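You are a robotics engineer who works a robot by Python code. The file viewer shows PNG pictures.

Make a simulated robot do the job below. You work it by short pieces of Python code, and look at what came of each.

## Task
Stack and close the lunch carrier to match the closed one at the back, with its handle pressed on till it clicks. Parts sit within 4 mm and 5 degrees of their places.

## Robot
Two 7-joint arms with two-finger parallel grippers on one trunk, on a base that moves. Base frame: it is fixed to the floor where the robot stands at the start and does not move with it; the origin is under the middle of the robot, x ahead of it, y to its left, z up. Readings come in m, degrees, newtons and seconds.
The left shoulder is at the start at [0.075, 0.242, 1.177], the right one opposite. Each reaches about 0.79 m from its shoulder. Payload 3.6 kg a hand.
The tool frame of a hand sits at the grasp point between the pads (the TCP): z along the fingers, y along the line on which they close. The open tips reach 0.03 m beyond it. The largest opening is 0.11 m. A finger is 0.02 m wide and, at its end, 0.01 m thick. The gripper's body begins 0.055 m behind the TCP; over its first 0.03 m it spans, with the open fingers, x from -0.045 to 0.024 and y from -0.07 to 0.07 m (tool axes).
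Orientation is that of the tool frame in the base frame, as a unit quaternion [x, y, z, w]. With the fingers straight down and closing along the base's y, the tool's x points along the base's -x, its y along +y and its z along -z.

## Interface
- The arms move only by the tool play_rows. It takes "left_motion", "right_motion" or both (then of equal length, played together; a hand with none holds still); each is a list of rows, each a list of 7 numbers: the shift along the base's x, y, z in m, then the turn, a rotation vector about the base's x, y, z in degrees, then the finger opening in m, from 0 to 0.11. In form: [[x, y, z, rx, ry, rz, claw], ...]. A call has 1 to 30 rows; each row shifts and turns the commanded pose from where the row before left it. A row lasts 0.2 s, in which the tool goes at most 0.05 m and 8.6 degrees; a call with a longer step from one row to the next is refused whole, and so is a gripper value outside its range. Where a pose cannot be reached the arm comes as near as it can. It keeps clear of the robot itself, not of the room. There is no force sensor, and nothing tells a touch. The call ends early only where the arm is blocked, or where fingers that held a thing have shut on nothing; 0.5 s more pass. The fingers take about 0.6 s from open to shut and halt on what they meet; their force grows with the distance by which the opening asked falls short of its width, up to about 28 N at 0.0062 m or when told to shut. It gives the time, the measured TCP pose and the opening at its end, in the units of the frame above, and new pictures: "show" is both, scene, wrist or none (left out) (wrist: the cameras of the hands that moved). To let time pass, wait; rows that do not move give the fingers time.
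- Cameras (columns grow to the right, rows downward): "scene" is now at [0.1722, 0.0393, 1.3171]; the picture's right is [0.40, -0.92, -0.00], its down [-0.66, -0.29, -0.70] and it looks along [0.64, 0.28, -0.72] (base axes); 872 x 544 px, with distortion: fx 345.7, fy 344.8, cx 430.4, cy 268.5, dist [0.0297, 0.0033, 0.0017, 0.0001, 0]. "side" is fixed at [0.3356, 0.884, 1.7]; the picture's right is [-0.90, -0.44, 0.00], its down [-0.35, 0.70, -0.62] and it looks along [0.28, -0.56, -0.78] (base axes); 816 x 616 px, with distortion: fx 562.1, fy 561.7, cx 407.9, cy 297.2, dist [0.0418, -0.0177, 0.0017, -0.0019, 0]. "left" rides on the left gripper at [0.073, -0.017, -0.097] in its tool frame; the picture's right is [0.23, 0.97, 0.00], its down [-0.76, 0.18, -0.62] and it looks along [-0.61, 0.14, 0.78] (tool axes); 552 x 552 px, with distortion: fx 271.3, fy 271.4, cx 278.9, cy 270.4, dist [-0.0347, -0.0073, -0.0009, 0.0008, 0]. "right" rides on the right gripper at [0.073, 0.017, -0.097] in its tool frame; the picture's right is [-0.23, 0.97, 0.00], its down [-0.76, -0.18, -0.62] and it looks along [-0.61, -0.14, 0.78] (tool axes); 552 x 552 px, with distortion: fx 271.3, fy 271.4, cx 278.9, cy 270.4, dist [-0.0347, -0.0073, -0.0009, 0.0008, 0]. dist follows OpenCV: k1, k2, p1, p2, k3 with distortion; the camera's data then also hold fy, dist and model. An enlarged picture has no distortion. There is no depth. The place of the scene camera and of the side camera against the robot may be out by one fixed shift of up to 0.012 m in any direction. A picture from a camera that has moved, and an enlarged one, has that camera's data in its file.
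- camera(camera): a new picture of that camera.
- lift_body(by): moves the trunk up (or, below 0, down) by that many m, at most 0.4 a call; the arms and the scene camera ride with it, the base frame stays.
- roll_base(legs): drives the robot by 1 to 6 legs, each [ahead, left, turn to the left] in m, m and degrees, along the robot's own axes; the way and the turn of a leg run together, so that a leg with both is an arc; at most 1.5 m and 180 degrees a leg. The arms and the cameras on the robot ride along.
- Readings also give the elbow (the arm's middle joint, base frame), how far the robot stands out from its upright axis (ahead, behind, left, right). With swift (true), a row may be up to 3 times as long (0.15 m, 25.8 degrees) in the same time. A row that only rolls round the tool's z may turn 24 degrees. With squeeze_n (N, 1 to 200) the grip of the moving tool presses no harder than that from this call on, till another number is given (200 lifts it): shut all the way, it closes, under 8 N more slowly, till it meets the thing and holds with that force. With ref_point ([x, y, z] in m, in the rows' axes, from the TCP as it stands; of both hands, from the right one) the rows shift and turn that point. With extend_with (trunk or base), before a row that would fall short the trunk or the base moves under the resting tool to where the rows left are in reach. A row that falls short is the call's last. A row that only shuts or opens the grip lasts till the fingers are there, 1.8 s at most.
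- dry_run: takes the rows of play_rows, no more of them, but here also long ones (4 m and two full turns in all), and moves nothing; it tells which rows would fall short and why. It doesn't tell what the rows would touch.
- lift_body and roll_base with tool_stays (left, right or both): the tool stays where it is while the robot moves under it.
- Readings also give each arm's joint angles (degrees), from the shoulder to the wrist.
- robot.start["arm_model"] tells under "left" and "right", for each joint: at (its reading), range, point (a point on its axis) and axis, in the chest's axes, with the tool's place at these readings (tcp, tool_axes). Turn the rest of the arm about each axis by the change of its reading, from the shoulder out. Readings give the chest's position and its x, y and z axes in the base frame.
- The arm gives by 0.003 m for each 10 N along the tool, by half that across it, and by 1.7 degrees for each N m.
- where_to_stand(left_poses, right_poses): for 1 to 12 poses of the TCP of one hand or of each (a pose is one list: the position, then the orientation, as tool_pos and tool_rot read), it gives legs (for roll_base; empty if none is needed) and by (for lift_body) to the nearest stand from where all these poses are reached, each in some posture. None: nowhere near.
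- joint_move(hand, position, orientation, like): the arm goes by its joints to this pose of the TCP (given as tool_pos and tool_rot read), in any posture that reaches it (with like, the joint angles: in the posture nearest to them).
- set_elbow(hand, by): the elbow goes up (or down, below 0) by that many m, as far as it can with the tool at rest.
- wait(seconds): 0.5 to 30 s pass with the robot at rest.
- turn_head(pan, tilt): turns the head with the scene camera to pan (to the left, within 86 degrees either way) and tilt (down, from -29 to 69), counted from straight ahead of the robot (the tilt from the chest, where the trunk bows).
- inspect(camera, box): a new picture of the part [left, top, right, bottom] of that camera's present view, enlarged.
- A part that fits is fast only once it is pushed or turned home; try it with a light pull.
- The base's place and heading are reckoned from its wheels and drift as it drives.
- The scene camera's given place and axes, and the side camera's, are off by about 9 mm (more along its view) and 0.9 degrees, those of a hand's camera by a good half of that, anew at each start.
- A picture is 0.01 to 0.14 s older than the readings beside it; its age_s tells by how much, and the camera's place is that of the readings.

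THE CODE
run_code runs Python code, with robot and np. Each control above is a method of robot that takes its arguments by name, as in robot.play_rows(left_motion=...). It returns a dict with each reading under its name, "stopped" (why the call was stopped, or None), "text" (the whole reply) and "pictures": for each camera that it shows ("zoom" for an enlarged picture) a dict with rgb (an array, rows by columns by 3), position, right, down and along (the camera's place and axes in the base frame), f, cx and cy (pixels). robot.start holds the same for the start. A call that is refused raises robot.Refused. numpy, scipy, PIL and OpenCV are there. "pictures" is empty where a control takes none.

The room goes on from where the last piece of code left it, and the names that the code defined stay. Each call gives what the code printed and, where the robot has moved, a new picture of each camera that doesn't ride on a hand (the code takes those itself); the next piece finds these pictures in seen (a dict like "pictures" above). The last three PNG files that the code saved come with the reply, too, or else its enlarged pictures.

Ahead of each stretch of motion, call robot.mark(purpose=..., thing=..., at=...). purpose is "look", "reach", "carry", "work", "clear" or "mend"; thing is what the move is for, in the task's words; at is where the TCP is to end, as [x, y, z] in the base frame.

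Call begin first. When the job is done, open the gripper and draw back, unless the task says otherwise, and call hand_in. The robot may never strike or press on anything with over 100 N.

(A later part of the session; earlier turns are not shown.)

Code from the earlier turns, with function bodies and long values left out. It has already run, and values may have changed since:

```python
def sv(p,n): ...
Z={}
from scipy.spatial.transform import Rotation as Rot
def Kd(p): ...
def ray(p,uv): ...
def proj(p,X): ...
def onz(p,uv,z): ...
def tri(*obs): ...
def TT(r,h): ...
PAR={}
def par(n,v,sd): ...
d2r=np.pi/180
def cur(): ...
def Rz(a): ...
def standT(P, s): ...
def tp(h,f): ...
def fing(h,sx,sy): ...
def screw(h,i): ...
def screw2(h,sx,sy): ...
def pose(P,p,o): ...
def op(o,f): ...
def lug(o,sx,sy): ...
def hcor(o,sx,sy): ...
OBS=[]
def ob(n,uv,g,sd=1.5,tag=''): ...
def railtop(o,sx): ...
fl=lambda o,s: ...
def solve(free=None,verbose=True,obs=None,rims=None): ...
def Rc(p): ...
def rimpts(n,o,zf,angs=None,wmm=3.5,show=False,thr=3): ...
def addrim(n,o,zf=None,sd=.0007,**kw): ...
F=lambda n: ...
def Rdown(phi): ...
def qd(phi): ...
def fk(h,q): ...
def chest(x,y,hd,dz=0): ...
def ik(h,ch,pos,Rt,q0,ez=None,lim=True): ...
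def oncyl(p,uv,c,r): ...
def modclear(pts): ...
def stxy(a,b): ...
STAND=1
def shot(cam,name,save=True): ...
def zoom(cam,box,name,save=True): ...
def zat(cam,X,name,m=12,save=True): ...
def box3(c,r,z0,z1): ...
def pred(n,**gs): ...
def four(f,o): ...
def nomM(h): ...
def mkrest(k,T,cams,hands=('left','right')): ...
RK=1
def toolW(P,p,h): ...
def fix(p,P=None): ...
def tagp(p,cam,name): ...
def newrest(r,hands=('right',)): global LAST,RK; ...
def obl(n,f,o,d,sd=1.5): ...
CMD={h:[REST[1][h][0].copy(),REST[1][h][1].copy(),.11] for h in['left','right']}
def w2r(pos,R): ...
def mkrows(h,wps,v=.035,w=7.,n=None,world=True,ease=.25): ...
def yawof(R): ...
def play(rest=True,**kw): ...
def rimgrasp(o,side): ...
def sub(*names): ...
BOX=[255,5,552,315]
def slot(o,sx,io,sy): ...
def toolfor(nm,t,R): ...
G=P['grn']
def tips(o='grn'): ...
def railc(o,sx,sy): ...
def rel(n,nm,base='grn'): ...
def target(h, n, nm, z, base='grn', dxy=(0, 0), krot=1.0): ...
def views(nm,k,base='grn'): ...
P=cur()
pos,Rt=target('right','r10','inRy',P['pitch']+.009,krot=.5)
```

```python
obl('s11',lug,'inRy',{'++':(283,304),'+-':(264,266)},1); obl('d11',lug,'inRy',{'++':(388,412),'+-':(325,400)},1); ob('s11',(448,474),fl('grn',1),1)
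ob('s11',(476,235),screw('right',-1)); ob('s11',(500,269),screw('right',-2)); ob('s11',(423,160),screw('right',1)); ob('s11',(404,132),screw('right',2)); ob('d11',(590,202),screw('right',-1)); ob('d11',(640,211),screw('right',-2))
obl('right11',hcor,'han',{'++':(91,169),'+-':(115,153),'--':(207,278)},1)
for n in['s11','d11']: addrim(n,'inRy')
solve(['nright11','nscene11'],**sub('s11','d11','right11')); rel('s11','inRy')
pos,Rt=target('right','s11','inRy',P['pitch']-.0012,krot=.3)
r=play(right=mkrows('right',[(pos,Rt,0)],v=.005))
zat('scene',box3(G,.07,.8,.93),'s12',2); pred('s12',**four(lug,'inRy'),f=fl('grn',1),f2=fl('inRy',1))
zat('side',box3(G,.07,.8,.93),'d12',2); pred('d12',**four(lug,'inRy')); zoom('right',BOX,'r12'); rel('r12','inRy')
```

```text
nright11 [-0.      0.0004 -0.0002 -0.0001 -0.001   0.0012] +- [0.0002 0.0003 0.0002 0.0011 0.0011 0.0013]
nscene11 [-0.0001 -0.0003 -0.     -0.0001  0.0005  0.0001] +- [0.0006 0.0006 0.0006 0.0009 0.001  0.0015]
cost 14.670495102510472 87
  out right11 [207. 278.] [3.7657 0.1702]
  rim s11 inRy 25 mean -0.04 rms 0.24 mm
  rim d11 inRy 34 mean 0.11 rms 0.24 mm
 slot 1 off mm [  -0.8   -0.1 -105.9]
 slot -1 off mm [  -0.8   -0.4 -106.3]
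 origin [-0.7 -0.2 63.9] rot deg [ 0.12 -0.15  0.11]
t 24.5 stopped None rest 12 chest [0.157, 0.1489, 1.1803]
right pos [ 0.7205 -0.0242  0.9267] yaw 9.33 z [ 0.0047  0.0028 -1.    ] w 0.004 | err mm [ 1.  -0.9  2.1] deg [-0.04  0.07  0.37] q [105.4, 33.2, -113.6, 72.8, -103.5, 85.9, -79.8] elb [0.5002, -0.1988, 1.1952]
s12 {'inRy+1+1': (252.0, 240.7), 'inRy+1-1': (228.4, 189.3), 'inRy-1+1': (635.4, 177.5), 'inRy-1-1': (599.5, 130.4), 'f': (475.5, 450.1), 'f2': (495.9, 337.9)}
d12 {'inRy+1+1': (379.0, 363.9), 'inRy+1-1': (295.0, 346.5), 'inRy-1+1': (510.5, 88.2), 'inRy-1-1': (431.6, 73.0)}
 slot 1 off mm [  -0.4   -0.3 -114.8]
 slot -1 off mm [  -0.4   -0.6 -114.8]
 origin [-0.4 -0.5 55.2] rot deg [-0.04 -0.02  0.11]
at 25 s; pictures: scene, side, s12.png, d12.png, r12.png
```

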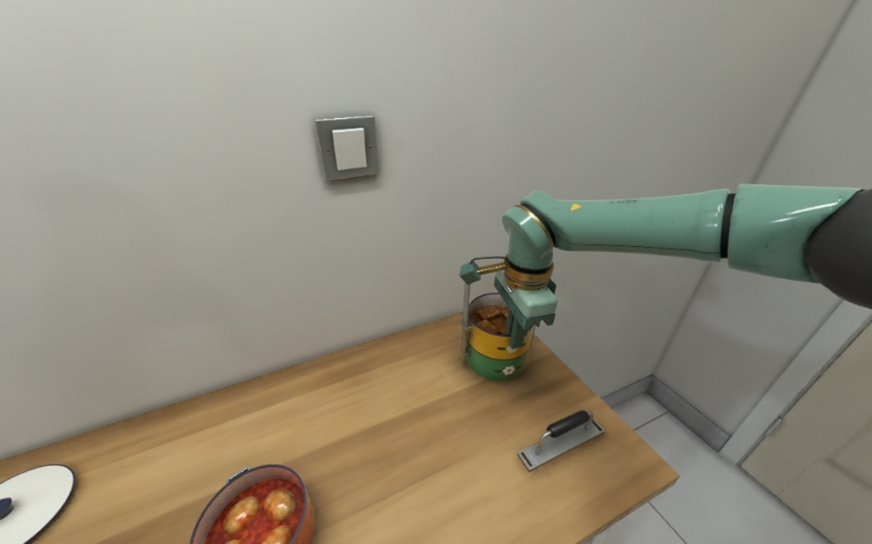

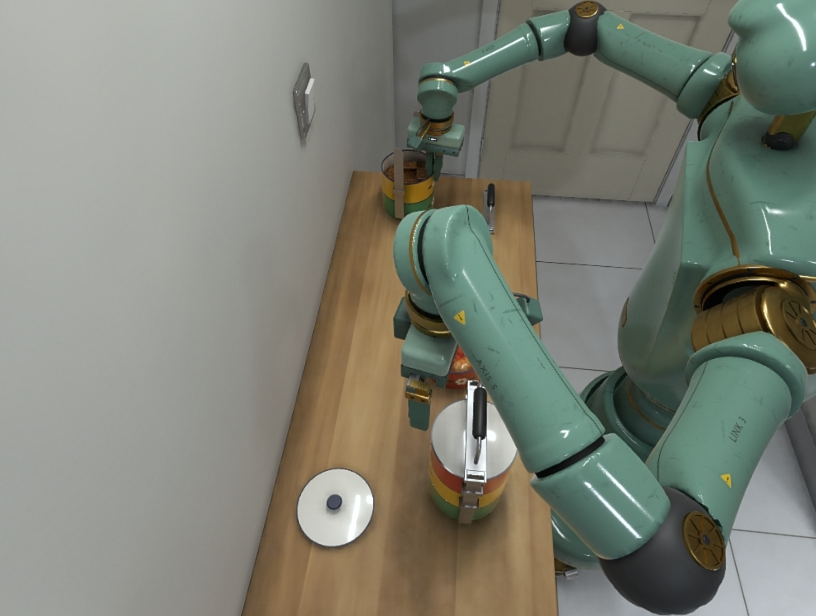

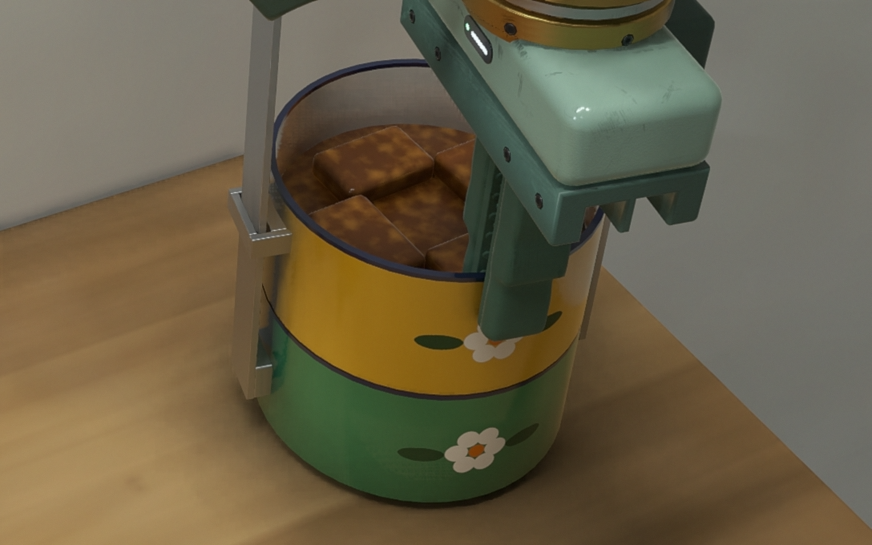

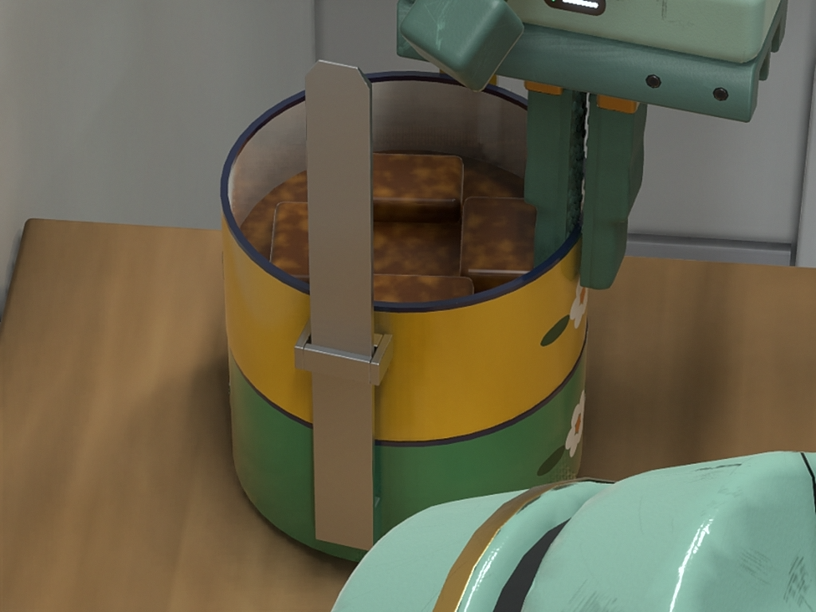

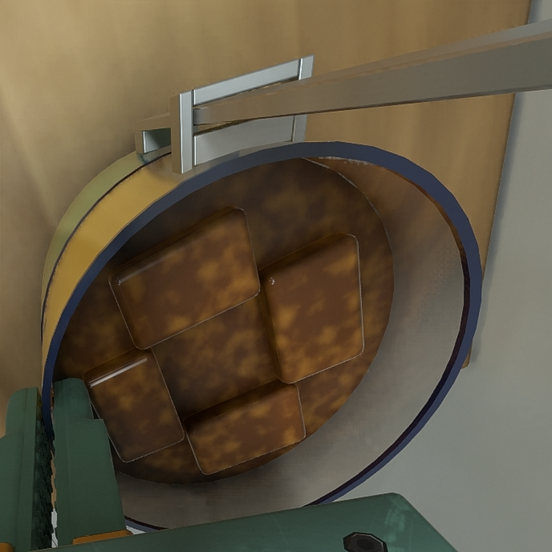

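```python
def cmdW(h): A,t=standT(cur(),STAND); return A@CMD[h][0]+t,A@CMD[h][1]
gr=rimgrasp('red',-1); phr=P['red'][2]/d2r+90; print(gr,phr)
p0,R0=cmdW('right')
rows=mkrows('right',[(p0+[0,0,.035],R0,.018),([.68,0.0,.995],Rdown(20),.018),([.575,.2,.975],Rdown(95),.018),([*gr,.912],Rdown(phr),.018)],v=.035,w=7.5)
print(len(rows),np.cumsum(np.array(rows)[:5,:6],0)); d=robot.dry_run(right_motion=rows); print(d['text'])
if 'every row' in d['text']:
    robot.mark(purpose='clear',thing='yellow tier',at=[float(p0[0]),float(p0[1]),0.965])
    play(right=[[0]*6+[.018]],rest=False)
    robot.mark(purpose='reach',thing='red tier',at=[*map(float,gr),0.873])
    r=play(right=rows)
    zat('right',box3(P['red'],.075,.83,.86),'r13',5); pred('r13',**four(lug,'red'))
```

```text
[0.5427 0.2942] 125.05585298412507
19 [[ 0.      0.      0.0087  0.      0.     -0.    ]
 [-0.      0.      0.0347 -0.      0.      0.    ]
 [-0.0197  0.0088  0.0603 -0.1201  0.1836  4.6711]
 [-0.0433  0.0235  0.0704 -0.2259  0.3242 11.968 ]
 [-0.059   0.0403  0.0701 -0.2424  0.3325 19.3937]]
every row is in reach
t 25.4 stopped None rest 12 chest [0.157, 0.1489, 1.1802]
right pos [ 0.719  -0.0241  0.9241] yaw 9.33 z [ 0.0041  0.0018 -1.    ] w 0.0181 | err mm [-0.4 -0.8 -0.5] deg [-0.1   0.1   0.38] q [105.2, 33.1, -113.6, 72.8, -103.5, 85.8, -79.7] elb [0.5002, -0.1988, 1.1952]
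t 29.7 stopped None rest 13 chest [0.1569, 0.1489, 1.1802]
right pos [0.5431 0.2934 0.9133] yaw 125.14 z [-0.0028 -0.0032 -1.    ] w 0.0181 | err mm [0.8 1.  1.3] deg [-0.18  0.16  0.25] q [104.6, -8.2, -112.0, 74.4, -101.5, 83.0, -152.1] elb [0.5027, 0.0212, 1.1969]
r13 {'red+1+1': (273.4, 511.2), 'red+1-1': (207.0, 522.8), 'red-1+1': (290.2, 46.7), 'red-1-1': (175.6, 81.2)}
at 30 s; pictures: scene, side, r13.png
```

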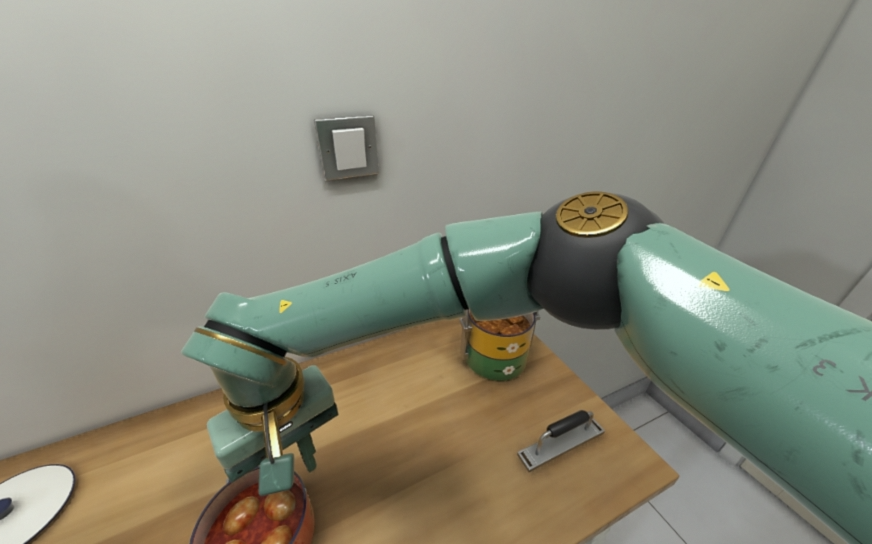

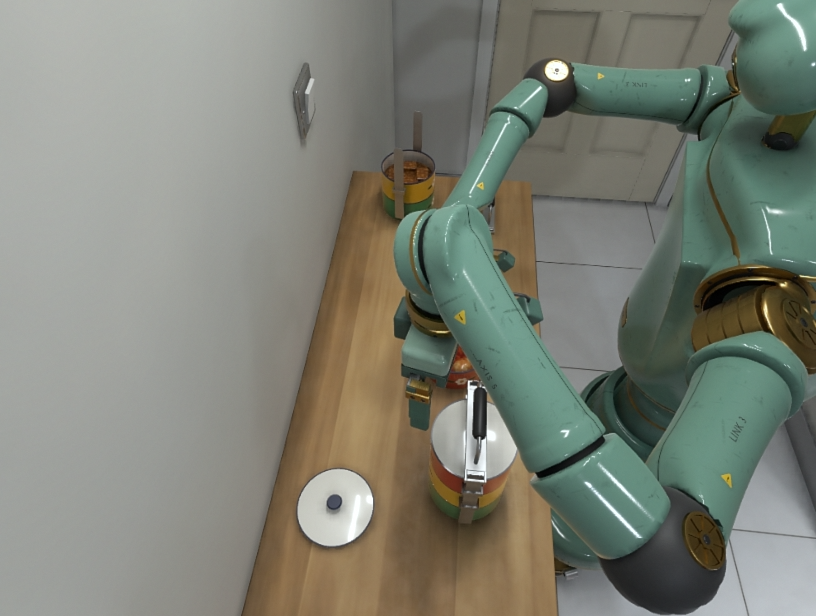

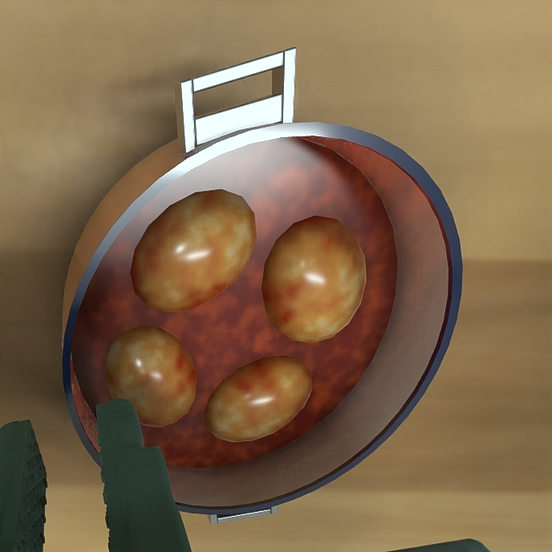

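```python
obl('r13',lug,'red',{'-+':(297,47),'--':(181,82),'++':(277,511),'+-':(210,523)},1); solve(['nright13'],False,**sub('r13')); addrim('r13','red'); solve(['nright13'],**sub('r13'))
def goto(h,n,pos,R,krot=.5):
    P=cur(); to,Ro=toolW(P,Z[n],h); p0,R0=cmdW(h); D=Rot.from_rotvec(Rot.from_matrix(R@Ro.T).as_rotvec()*krot).as_matrix()
    return p0+np.array(pos)-to,D@R0
pos,Rt=goto('right','r13',[*gr,.8715],Rdown(phr)); print(pos)
r=play(right=mkrows('right',[(pos+[0,0,.025],Rt,.015),(pos,Rt,.015)],v=.012))
zoom('right',BOX,'r14'); pred('r14',**four(lug,'red'))
```

```text
cost 3.7049334187728773 8
nright13 [ 0.0003 -0.0012 -0.0008 -0.0006 -0.0006  0.0001] +- [0.0001 0.0002 0.0003 0.0014 0.0014 0.0012]
cost 6.951391071733596 43
  rim r13 red 35 mean 0.11 rms 0.19 mm
[0.5416 0.2943 0.871 ]
t 31.3 stopped None rest 14 chest [0.1569, 0.149, 1.1802]
right pos [0.5426 0.292  0.8707] yaw 125.02 z [ 0.006  0.003 -1.   ] w 0.015 | err mm [ 1.4 -0.5 -0.3] deg [ 0.06 -0.28  0.27] q [99.9, -9.0, -114.5, 72.7, -103.9, 78.8, -149.9] elb [0.5028, 0.0261, 1.1692]
r14 {'red+1+1': (260.6, 531.1), 'red+1-1': (193.0, 541.6), 'red-1+1': (318.0, 50.7), 'red-1-1': (180.7, 92.4)}
at 31 s; pictures: scene, side, r14.png
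```

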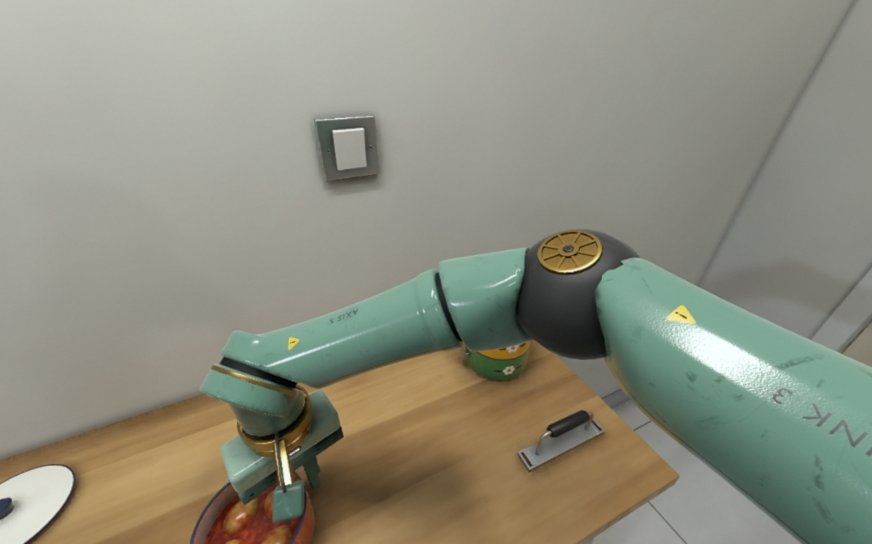

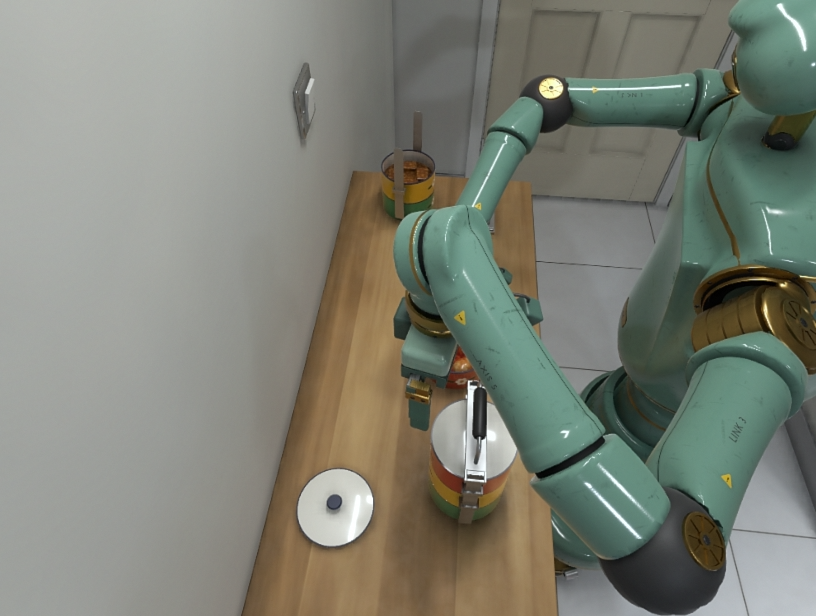

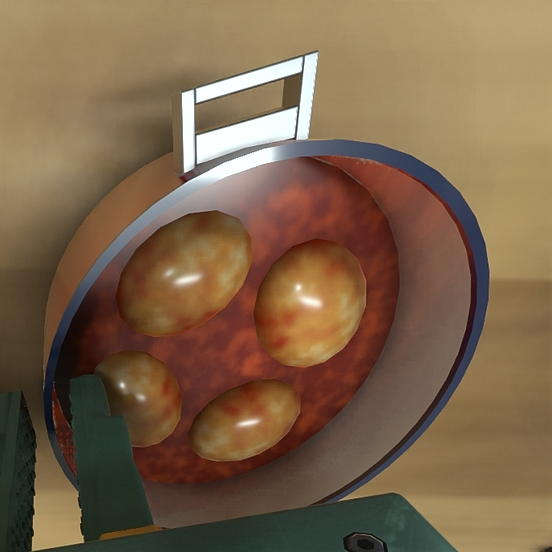

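```python
obl('r14',lug,'red',{'-+':(319,50),'--':(181,93)},1)
play(right=[[0]*7],rest=False)
robot.mark(purpose='carry',thing='red tier',at=[0.7205,-0.023,0.981])
r=play(right=[[0,0,.004,0,0,0,0],[0,0,.01,0,0,-.5,0],[.001,-.001,.012,0,0,-2,0]])
zoom('right',BOX,'r15');
```

```text
t 31.9 stopped None rest 14 chest [0.1571, 0.149, 1.1802]
right pos [0.542  0.2921 0.8708] yaw 125.02 z [ 0.0038  0.0012 -1.    ] w 0.0037 | err mm [ 0.8 -0.5 -0.2] deg [-0.04 -0.15  0.27] q [99.9, -9.0, -114.5, 72.7, -103.9, 78.8, -149.8] elb [0.4995, 0.0249, 1.1719]
t 33.0 stopped None rest 15 chest [0.1571, 0.1493, 1.1802]
right pos [0.5421 0.2909 0.897 ] yaw 122.49 z [ 0.0057 -0.0049 -1.    ] w 0.0037 | err mm [-0.  -0.7  0.1] deg [-0.39 -0.25  0.23] q [103.1, -8.2, -113.1, 74.6, -102.7, 81.3, -148.1] elb [0.4992, 0.02, 1.1866]
at 33 s; pictures: scene, side, r15.png
```

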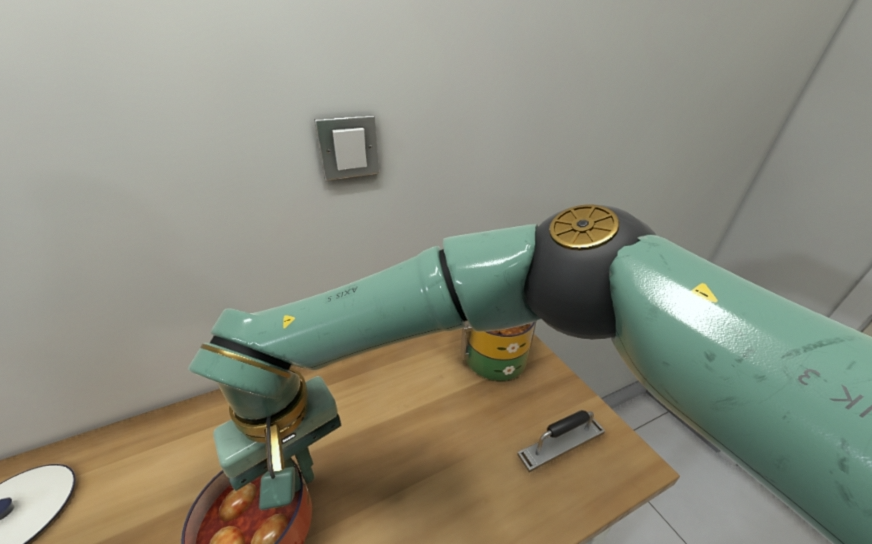

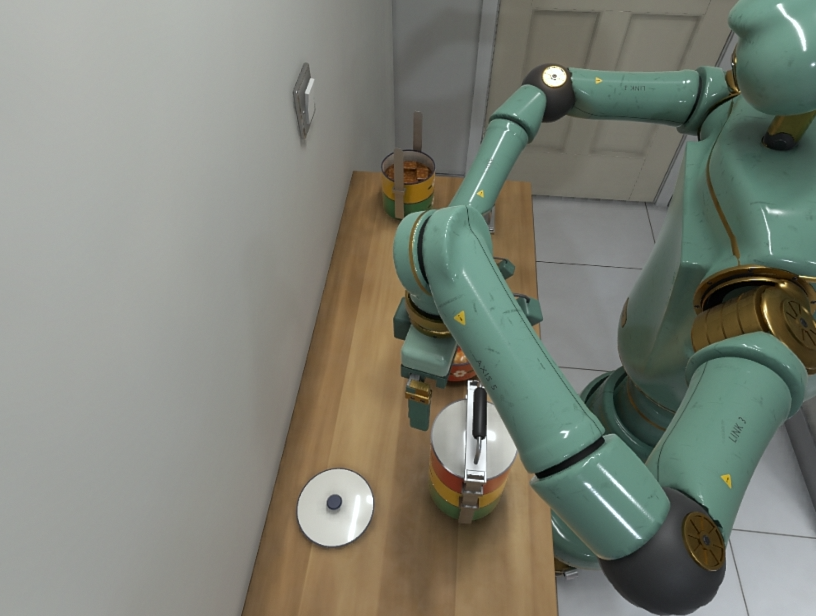

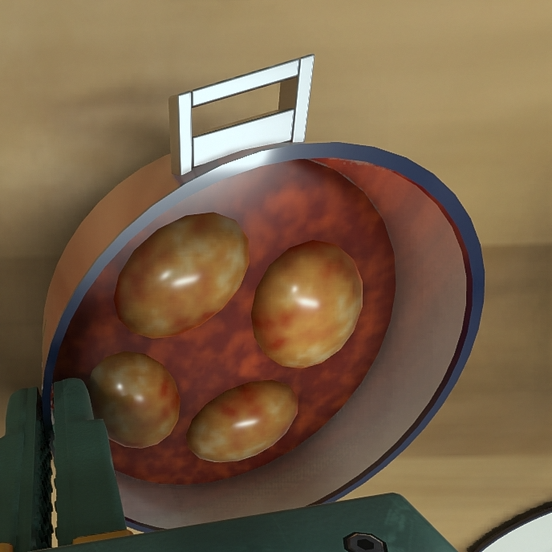

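```python
par('inRr',P['inRy'],[.003,.001,.002,.02,.02,.05]); obl('r15',lug,'inRr',{'++':(178,96),'+-':(315,54)},1); solve(['inRr'],False,**sub('r15')); addrim('r15','inRr',angs=np.arange(0,360,5)); solve(['inRr'],**sub('r15'))
P=cur(); G=P['grn']; ztip=P['zt']+P['Rz']
pos,Rt=toolfor('inRr',[G[0],G[1],ztip+.014],Rz(G[2]))
Rcmd=Rot.from_rotvec(np.array([.15,0,-.2])*d2r).as_matrix()@Rt
wps=[([.565,.235,1.01],Rz(75*d2r)@Rcmd,0),([.62,.09,1.096],Rz(28*d2r)@Rcmd,0),([.675,.008,pos[2]+.009],Rz(7*d2r)@Rcmd,0),(pos+[-.0007,.0003,0],Rcmd,0)]
rows=mkrows('right',wps,v=.028,w=7); d=robot.dry_run(right_motion=rows); print(len(rows),d['text'])
if 'every row' in d['text']:
    r=play(right=rows+[[0]*7]); T=tips()
    zoom('right',BOX,'r16'); pred('r16',**four(lug,'inRr'),rl=railc('grn',1,1))
    zat('scene',np.r_[T,T+[0,0,.08],T-[0,0,.02]],'s16',8); pred('s16',**four(lug,'inRr'),**four(railc,'grn'),f=fl('inRr',1))
    zat('side',np.r_[T,T+[0,0,.08],T-[0,0,.02]],'d16',10); pred('d16',**four(lug,'inRr'),**four(railc,'grn'))
```

```text
cost 0.37126491555655416 4
inRr [ 0.0001  0.0581  0.0725  0.0035 -0.0082 -0.0024] +- [0.0003 0.0004 0.0003 0.0061 0.0063 0.0032]
cost 0.8208389404468379 47
  rim r15 inRr 43 mean 0.02 rms 0.09 mm
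20 every row is in reach
t 37.4 stopped None rest 16 chest [0.1572, 0.1487, 1.1802]
right pos [ 0.72   -0.0237  1.0963] yaw 8.88 z [-0.0061 -0.0035 -1.    ] w 0.0037 | err mm [ 0.8 -1.2 -0.1] deg [0.08 0.62 0.34] q [124.5, 30.8, -115.7, 69.1, -99.1, 106.2, -92.1] elb [0.485, -0.1922, 1.2867]
r16 {'inRr+1+1': (178.1, 95.5), 'inRr+1-1': (314.7, 54.2), 'inRr-1+1': (191.5, 542.3), 'inRr-1-1': (258.9, 531.6), 'rl': (158.6, 119.5)}
s16 {'inRr+1+1': (165.2, 215.0), 'inRr+1-1': (125.6, 158.9), 'inRr-1+1': (773.4, 146.9), 'inRr-1-1': (711.3, 96.3), 'grn+1+1': (156.1, 437.0), 'grn+1-1': (139.7, 408.8), 'grn-1+1': (684.1, 366.1), 'grn-1-1': (659.4, 340.4), 'f': (560.1, 355.5)}
d16 {'inRr+1+1': (384.0, 348.5), 'inRr+1-1': (299.6, 333.8), 'inRr-1+1': (515.0, 107.2), 'inRr-1-1': (436.3, 94.7), 'grn+1+1': (365.8, 505.6), 'grn+1-1': (330.0, 498.7), 'grn-1+1': (484.9, 277.9), 'grn-1-1': (451.2, 271.9)}
at 37 s; pictures: scene, side, r16.png, s16.png, d16.png
```

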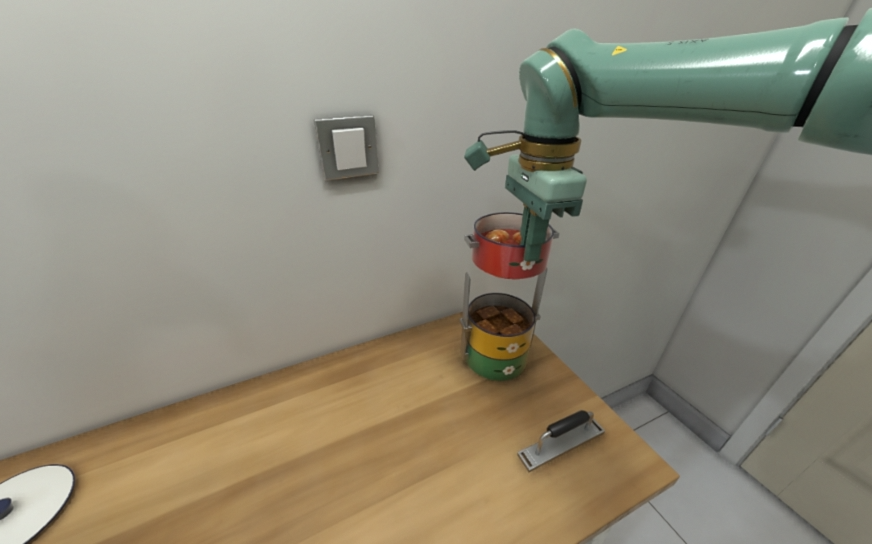

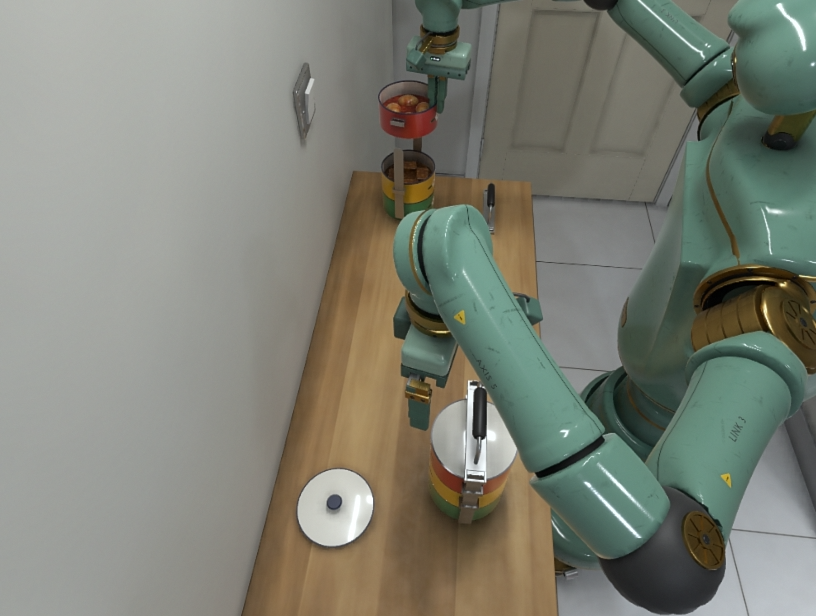

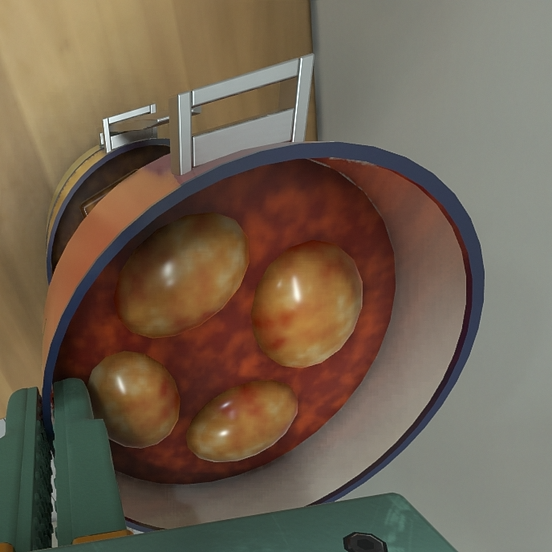

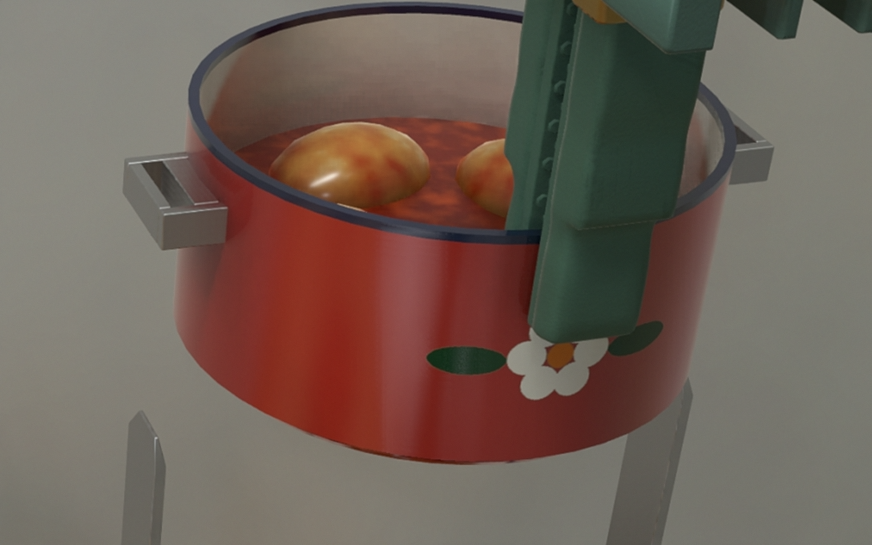

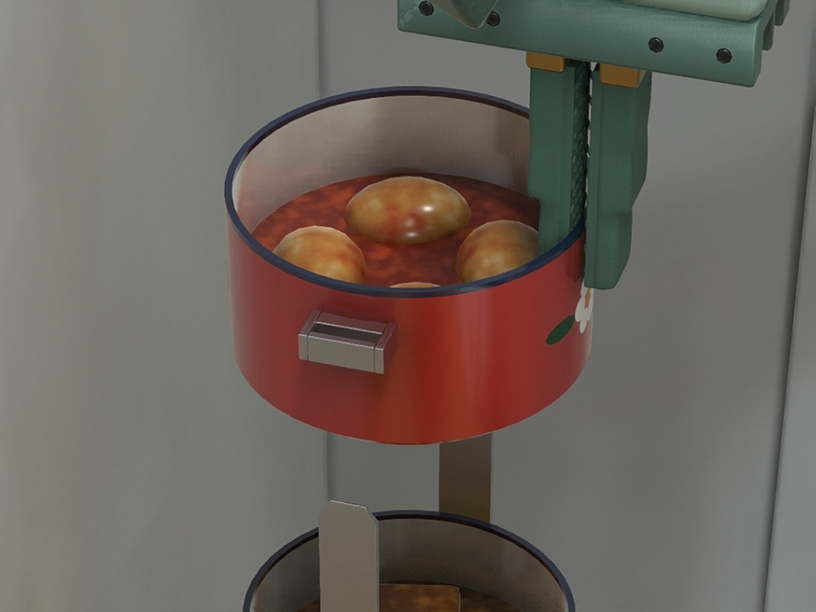

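```python
obl('r16',lug,'inRr',{'++':(178,95),'+-':(314,54)},1); ob('r16',(158,120),railc('grn',1,1),1.5)
obl('s16',lug,'inRr',{'++':(163,215),'+-':(125,159),'-+':(774,146)},1.2); obl('s16',railc,'grn',{'+-':(140,409),'++':(157,437)},1.2); ob('s16',(560,355),fl('inRr',1))
obl('d16',lug,'inRr',{'++':(384,349),'+-':(299,335)},1.2); obl('d16',railc,'grn',{'+-':(330,499),'++':(366,505)},1.2)
ob('d16',(656,45),screw('right',-1)); ob('d16',(724,56),screw('right',-2)); ob('d16',(427,8),screw('right',2))
for n in['r16','s16','d16']: addrim(n,'inRr')
solve(['inRr','nright16','nscene16'],**sub('r15','r16','s16','d16')); rel('r16','inRr'); P=cur()
pos,Rt=target('right','r16','inRr',P['Rz']-.042+.005,krot=.7,dxy=(.2,0))
r=play(right=mkrows('right',[(pos+[0,0,.03],Rt,0),(pos,Rt,0)],v=.012)+[[0]*7])
views('inRr',RK)
```

```text
inRr [-0.0001  0.0583  0.0727  0.0012 -0.0025 -0.0036] +- [0.0001 0.0002 0.0002 0.0022 0.0018 0.0018]
nright16 [-0.0001  0.0003  0.0002 -0.0005 -0.0021 -0.    ] +- [0.0002 0.0002 0.0002 0.0013 0.0014 0.0013]
nscene16 [ 0.     -0.0002  0.0003 -0.0005 -0.0001 -0.0009] +- [0.0006 0.0005 0.0006 0.001  0.001  0.0014]
cost 11.315511921201974 178
  rim r15 inRr 43 mean -0.06 rms 0.13 mm
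  rim r16 inRr 32 mean 0.04 rms 0.15 mm
  rim s16 inRr 28 mean 0.09 rms 0.27 mm
  rim d16 inRr 39 mean 0.12 rms 0.24 mm
 slot 1 off mm [-0.3  0.3 55.3]
 slot -1 off mm [-0.3  0.1 55.5]
 origin [ -0.3   0.4 225.4] rot deg [0.33 0.05 0.07]
t 42.1 stopped None rest 17 chest [0.1573, 0.149, 1.1802]
right pos [0.6896 0.1746 1.0459] yaw 8.74 z [ 0.0065 -0.0052 -1.    ] w 0.0037 | err mm [ 0.2 -0.9  0.3] deg [-0.08  0.12  0.25] q [115.2, 5.8, -109.5, 59.2, -98.5, 100.8, -72.9] elb [0.5132, -0.0534, 1.2525]
r17 {'a': (166.2, 97.9), 'b': (496.9, -1.6), 'r1': (225.2, 1311.0), 'r2': (282.7, 1302.8)}
s17 {'inRr+1+1': (-1040.0, 453.6), 'inRr+1-1': (-1040.5, 362.2), 'inRr-1+1': (-196.1, 340.6), 'inRr-1-1': (-231.1, 258.2), 'grn+1+1': (106.1, 336.5), 'grn+1-1': (85.4, 301.0), 'grn-1+1': (772.0, 247.3), 'grn-1-1': (740.9, 214.8), 'f': (-564.6, 646.0)}
d17 {'inRr+1+1': (134.0, 909.1), 'inRr+1-1': (29.5, 885.8), 'inRr-1+1': (319.1, 553.4), 'inRr-1-1': (222.0, 533.6), 'grn+1+1': (358.9, 459.7), 'grn+1-1': (317.3, 451.6), 'grn-1+1': (497.3, 195.1), 'grn-1-1': (458.2, 188.1)}
at 42 s; pictures: scene, side, r17.png, s17.png, d17.png
```

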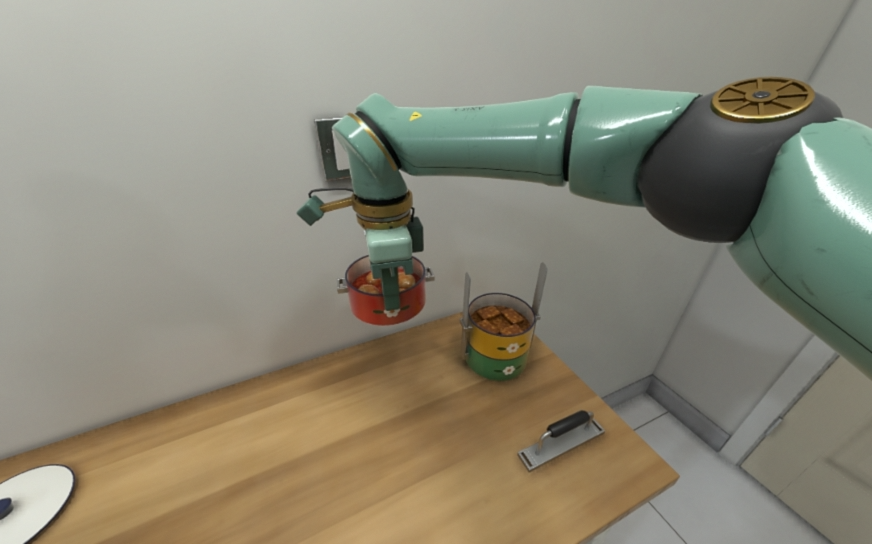

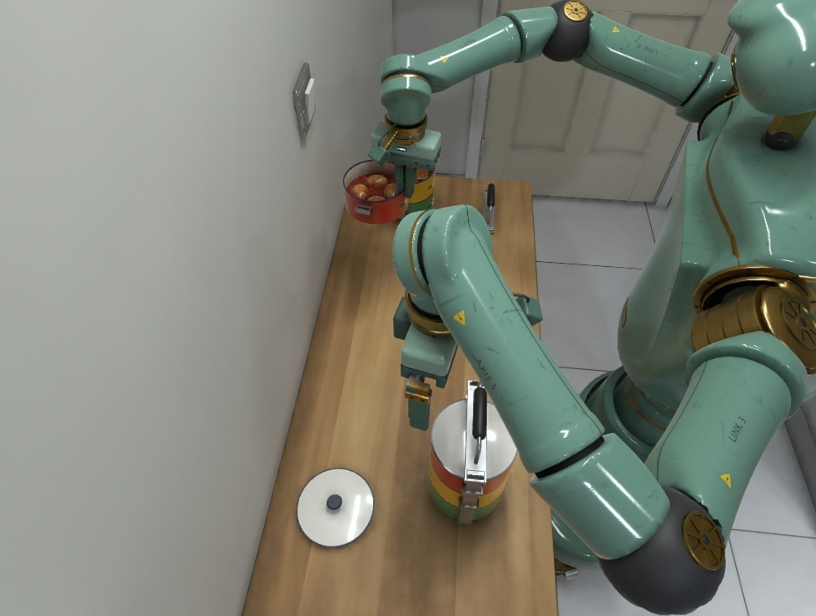

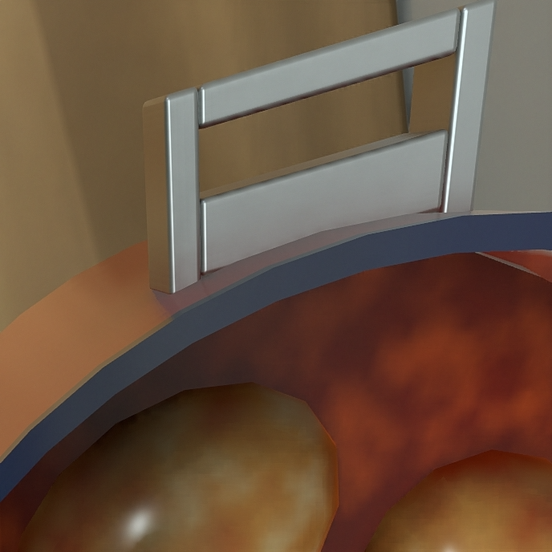

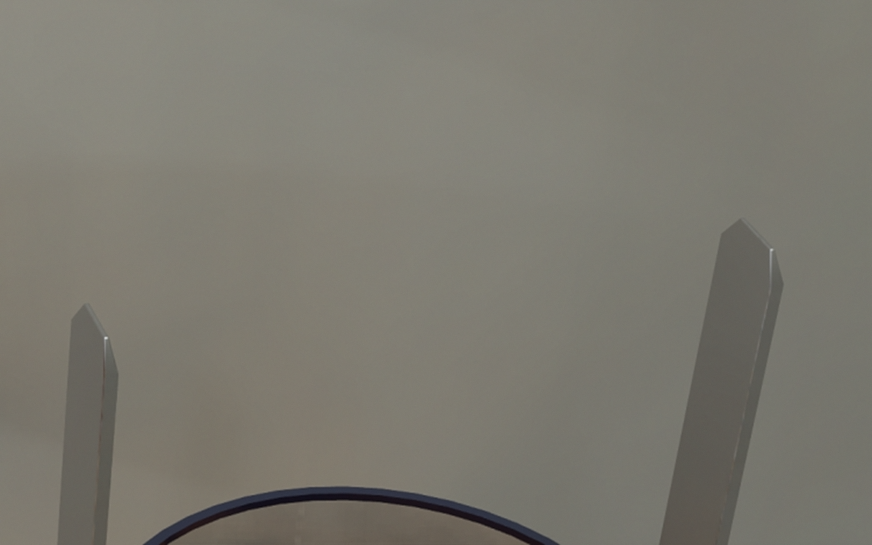

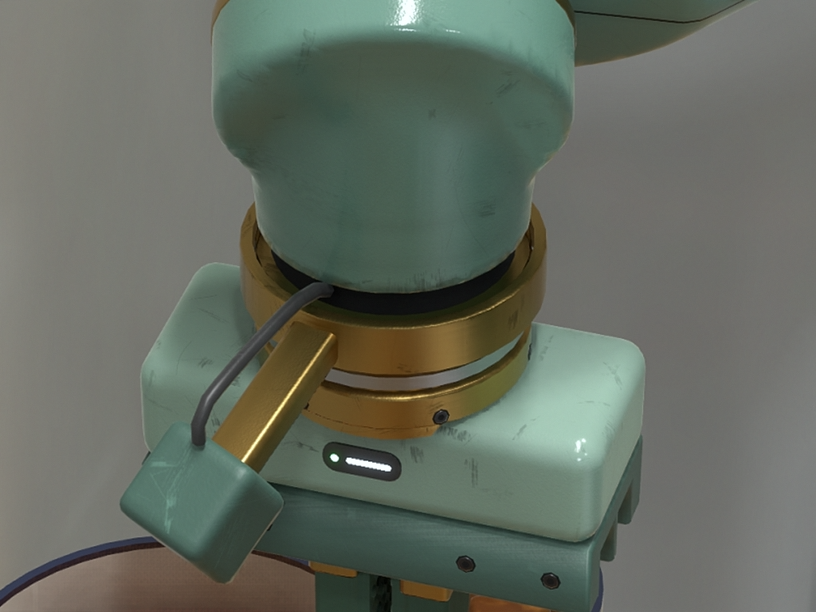

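```python
obl('s17',railc,'grn',{'++':(106,337),'+-':(86,302),'-+':(772,249),'--':(741,217)},1)
ex=np.array([np.cos(G[2]),np.sin(G[2]),0]); p0,Rt=cmdW('right'); pos=p0-ex*.1998; print(pos)
rows=mkrows('right',[(p0-ex*.025+[0,0,.05],Rt,0),(p0-ex*.10+[0,0,.06],Rt,0),(pos+ex*.012+[0,0,.056],Rt,0),(pos+[0,0,.046],Rt,0),(pos+[0,0,.03],Rt,0),(pos,Rt,0)],v=.018)
X=p0-pos+np.cumsum(np.array(rows)[:,:3],0); print(np.c_[X@ex,X[:,2]-.037].round(4).T)
assert np.linalg.norm(pos[:2]-[.7205,-.021])<.004
robot.mark(purpose='mend',thing='red tier',at=[float(x) for x in pos])
r=play(right=rows+[[0]*7])
views('inRr',RK)
```

```text
[ 0.7207 -0.0197  1.0457]
[[ 0.199   0.1956  0.1891  0.1785  0.1619  0.1445  0.1268  0.1091  0.0914  0.0736  0.0559  0.0382  0.0205  0.0038  0.      0.      0.      0.    ]
 [-0.0326 -0.0198 -0.0033  0.0108  0.0167  0.0198  0.0218  0.0228  0.023   0.0227  0.0222  0.0214  0.0199  0.0149 -0.0015 -0.0193 -0.0326 -0.037 ]]
t 46.3 stopped None rest 18 chest [0.1574, 0.1488, 1.1802]
right pos [ 0.7199 -0.0225  1.0455] yaw 8.77 z [ 0.0046 -0.0042 -1.    ] w 0.0037 | err mm [ 0.6 -0.4 -0.1] deg [-0.02  0.23  0.28] q [119.3, 32.5, -114.9, 72.8, -100.4, 99.3, -86.3] elb [0.4886, -0.1974, 1.2659]
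r18 {'a': (166.2, 97.9), 'b': (496.9, -1.6), 'r1': (212.8, 159.1), 'r2': (339.6, 122.0)}
s18 {'inRr+1+1': (92.3, 304.6), 'inRr+1-1': (46.3, 225.5), 'inRr-1+1': (825.6, 206.7), 'inRr-1-1': (753.7, 135.0), 'grn+1+1': (105.3, 336.6), 'grn+1-1': (84.6, 301.1), 'grn-1+1': (771.4, 247.2), 'grn-1-1': (740.3, 214.8), 'f': (563.5, 479.1)}
d18 {'inRr+1+1': (377.8, 438.6), 'inRr+1-1': (283.2, 420.1), 'inRr-1+1': (526.7, 152.5), 'inRr-1-1': (438.3, 136.6), 'grn+1+1': (358.9, 459.7), 'grn+1-1': (317.3, 451.6), 'grn-1+1': (497.3, 195.1), 'grn-1-1': (458.2, 188.1)}
at 46 s; pictures: scene, side, r18.png, s18.png, d18.png
```

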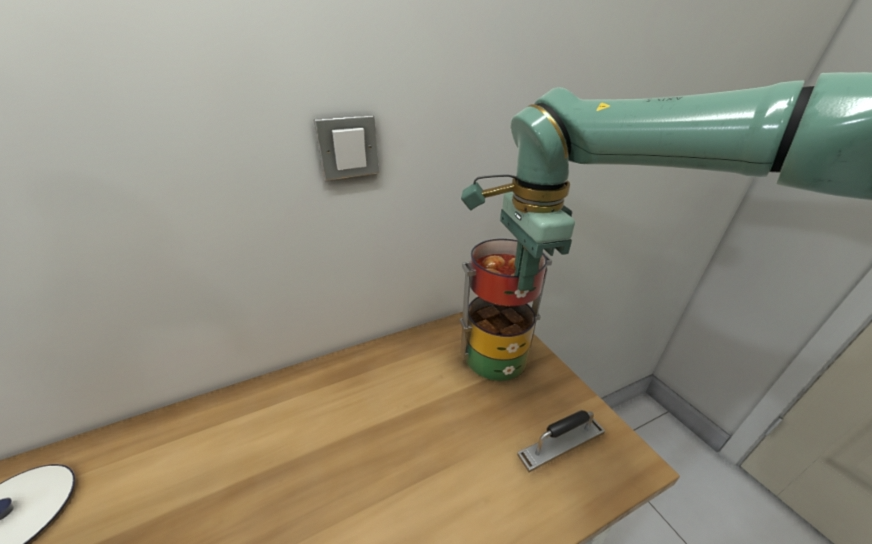

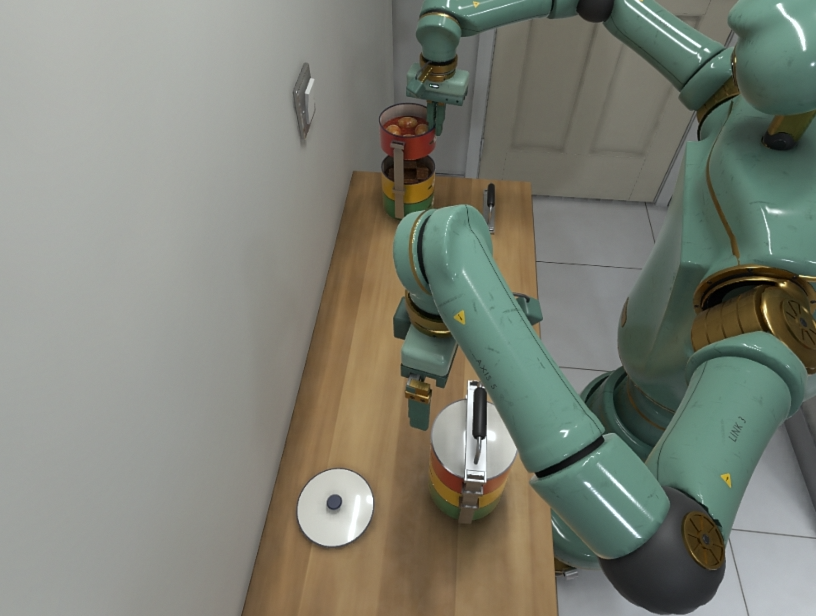

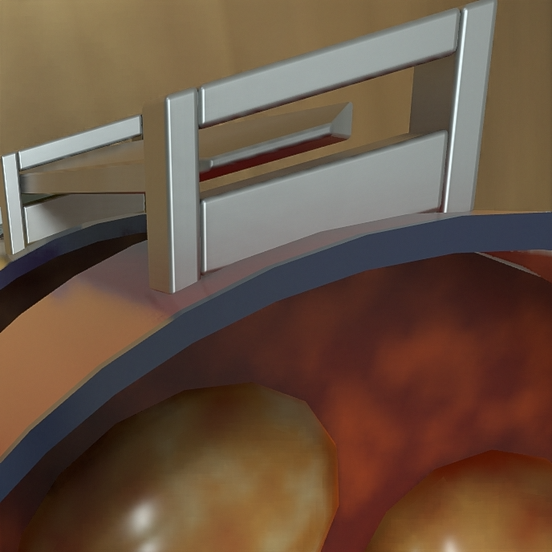

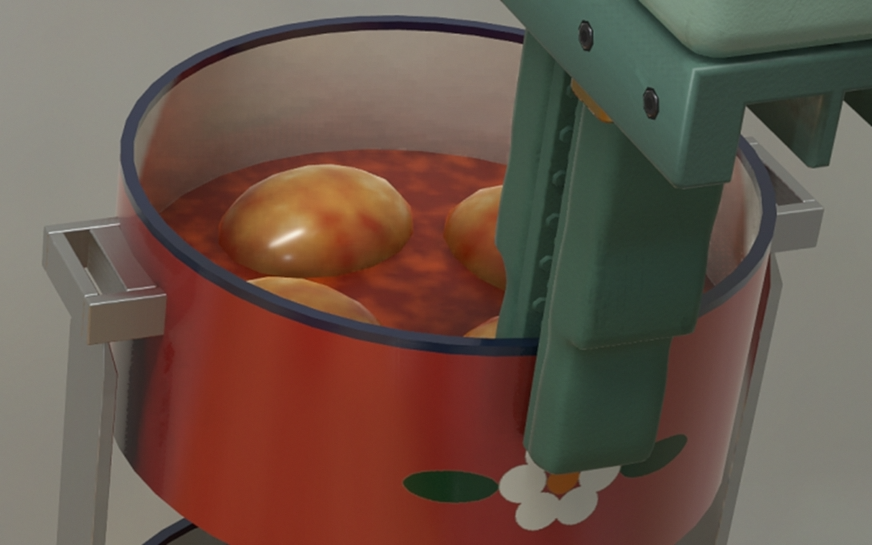

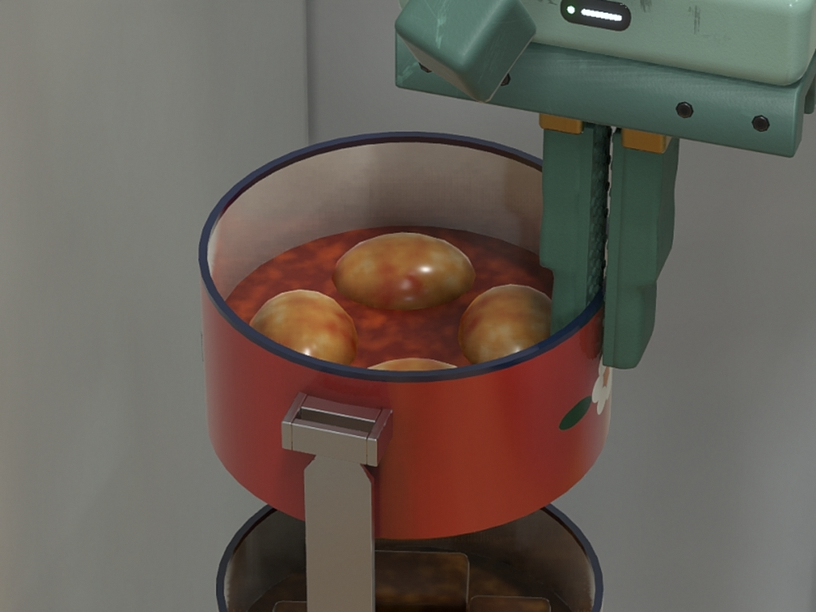

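```python
obl('r18',lug,'inRr',{'++':(164,97)},2); ob('r18',(337,123),railc('grn',1,-1),3); ob('r18',(210,160),railc('grn',1,1),3)
obl('s18',lug,'inRr',{'++':(88,306),'+-':(44,227),'-+':(824,209)},1.2); ob('s18',(586,35),screw('right',-1)); ob('s18',(651,102),screw('right',-2))
obl('d18',lug,'inRr',{'++':(377,441),'+-':(282,423)},1.2); ob('d18',(684,110),screw('right',-1)); ob('d18',(761,123),screw('right',-2))
for n in['s18','d18']: addrim(n,'inRr')
solve(['nright18','nscene18'],**sub('r18','s18','d18')); rel('r18','inRr')
pos,Rt=target('right','r18','inRr',P['Rz']-.042-.022,krot=.4); dd=pos-cmdW('right')[0]; print(dd); assert np.abs(dd[:2]).max()<.003
robot.mark(purpose='carry',thing='red tier',at=[0.7205,-0.023,0.981])
r=play(right=mkrows('right',[(pos+[0,0,.024],Rt,0),(pos,Rt,0)],v=.005))
views('inRr',RK)
```

```text
nright18 [ 0.0003  0.0002 -0.0005 -0.0011 -0.0012  0.0005] +- [0.0001 0.0002 0.0002 0.001  0.001  0.0011]
nscene18 [-0.     -0.      0.0008 -0.0003  0.0006 -0.0014] +- [0.0005 0.0005 0.0006 0.0009 0.0009 0.0015]
cost 16.40536287992829 98
  rim s18 inRr 35 mean -0.00 rms 0.39 mm
  rim d18 inRr 39 mean 0.19 rms 0.32 mm
 slot 1 off mm [ 0.7 -0.6  4.3]
 slot -1 off mm [ 0.7 -0.5  4.8]
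 origin [  0.5  -0.7 174.6] rot deg [-0.21  0.2  -0.01]
[-0.0005 -0.0007 -0.0266]
t 48.1 stopped None rest 19 chest [0.1585, 0.1479, 1.1793]
right pos [ 0.7192 -0.022   1.019 ] yaw 8.75 z [ 0.0045 -0.0053 -1.    ] w 0.0037 | err mm [ 0.4  0.8 -0.1] deg [-0.15  0.14  0.26] q [116.5, 33.1, -114.7, 73.9, -101.1, 96.3, -84.2] elb [0.4913, -0.198, 1.2476]
r19 {'a': (166.2, 97.9), 'b': (496.9, -1.6), 'r1': (312.8, 157.0), 'r2': (473.5, 110.5)}
s19 {'inRr+1+1': (82.6, 426.5), 'inRr+1-1': (38.2, 344.6), 'inRr-1+1': (799.4, 324.7), 'inRr-1-1': (730.2, 250.3), 'grn+1+1': (105.5, 336.2), 'grn+1-1': (84.8, 300.7), 'grn-1+1': (771.8, 246.9), 'grn-1-1': (740.7, 214.4), 'f': (541.8, 599.6)}
d19 {'inRr+1+1': (379.8, 518.9), 'inRr+1-1': (287.0, 500.4), 'inRr-1+1': (526.3, 231.5), 'inRr-1-1': (439.4, 215.4), 'grn+1+1': (358.9, 459.7), 'grn+1-1': (317.3, 451.6), 'grn-1+1': (497.3, 195.1), 'grn-1-1': (458.2, 188.1)}
at 48 s; pictures: scene, side, r19.png, s19.png, d19.png
```

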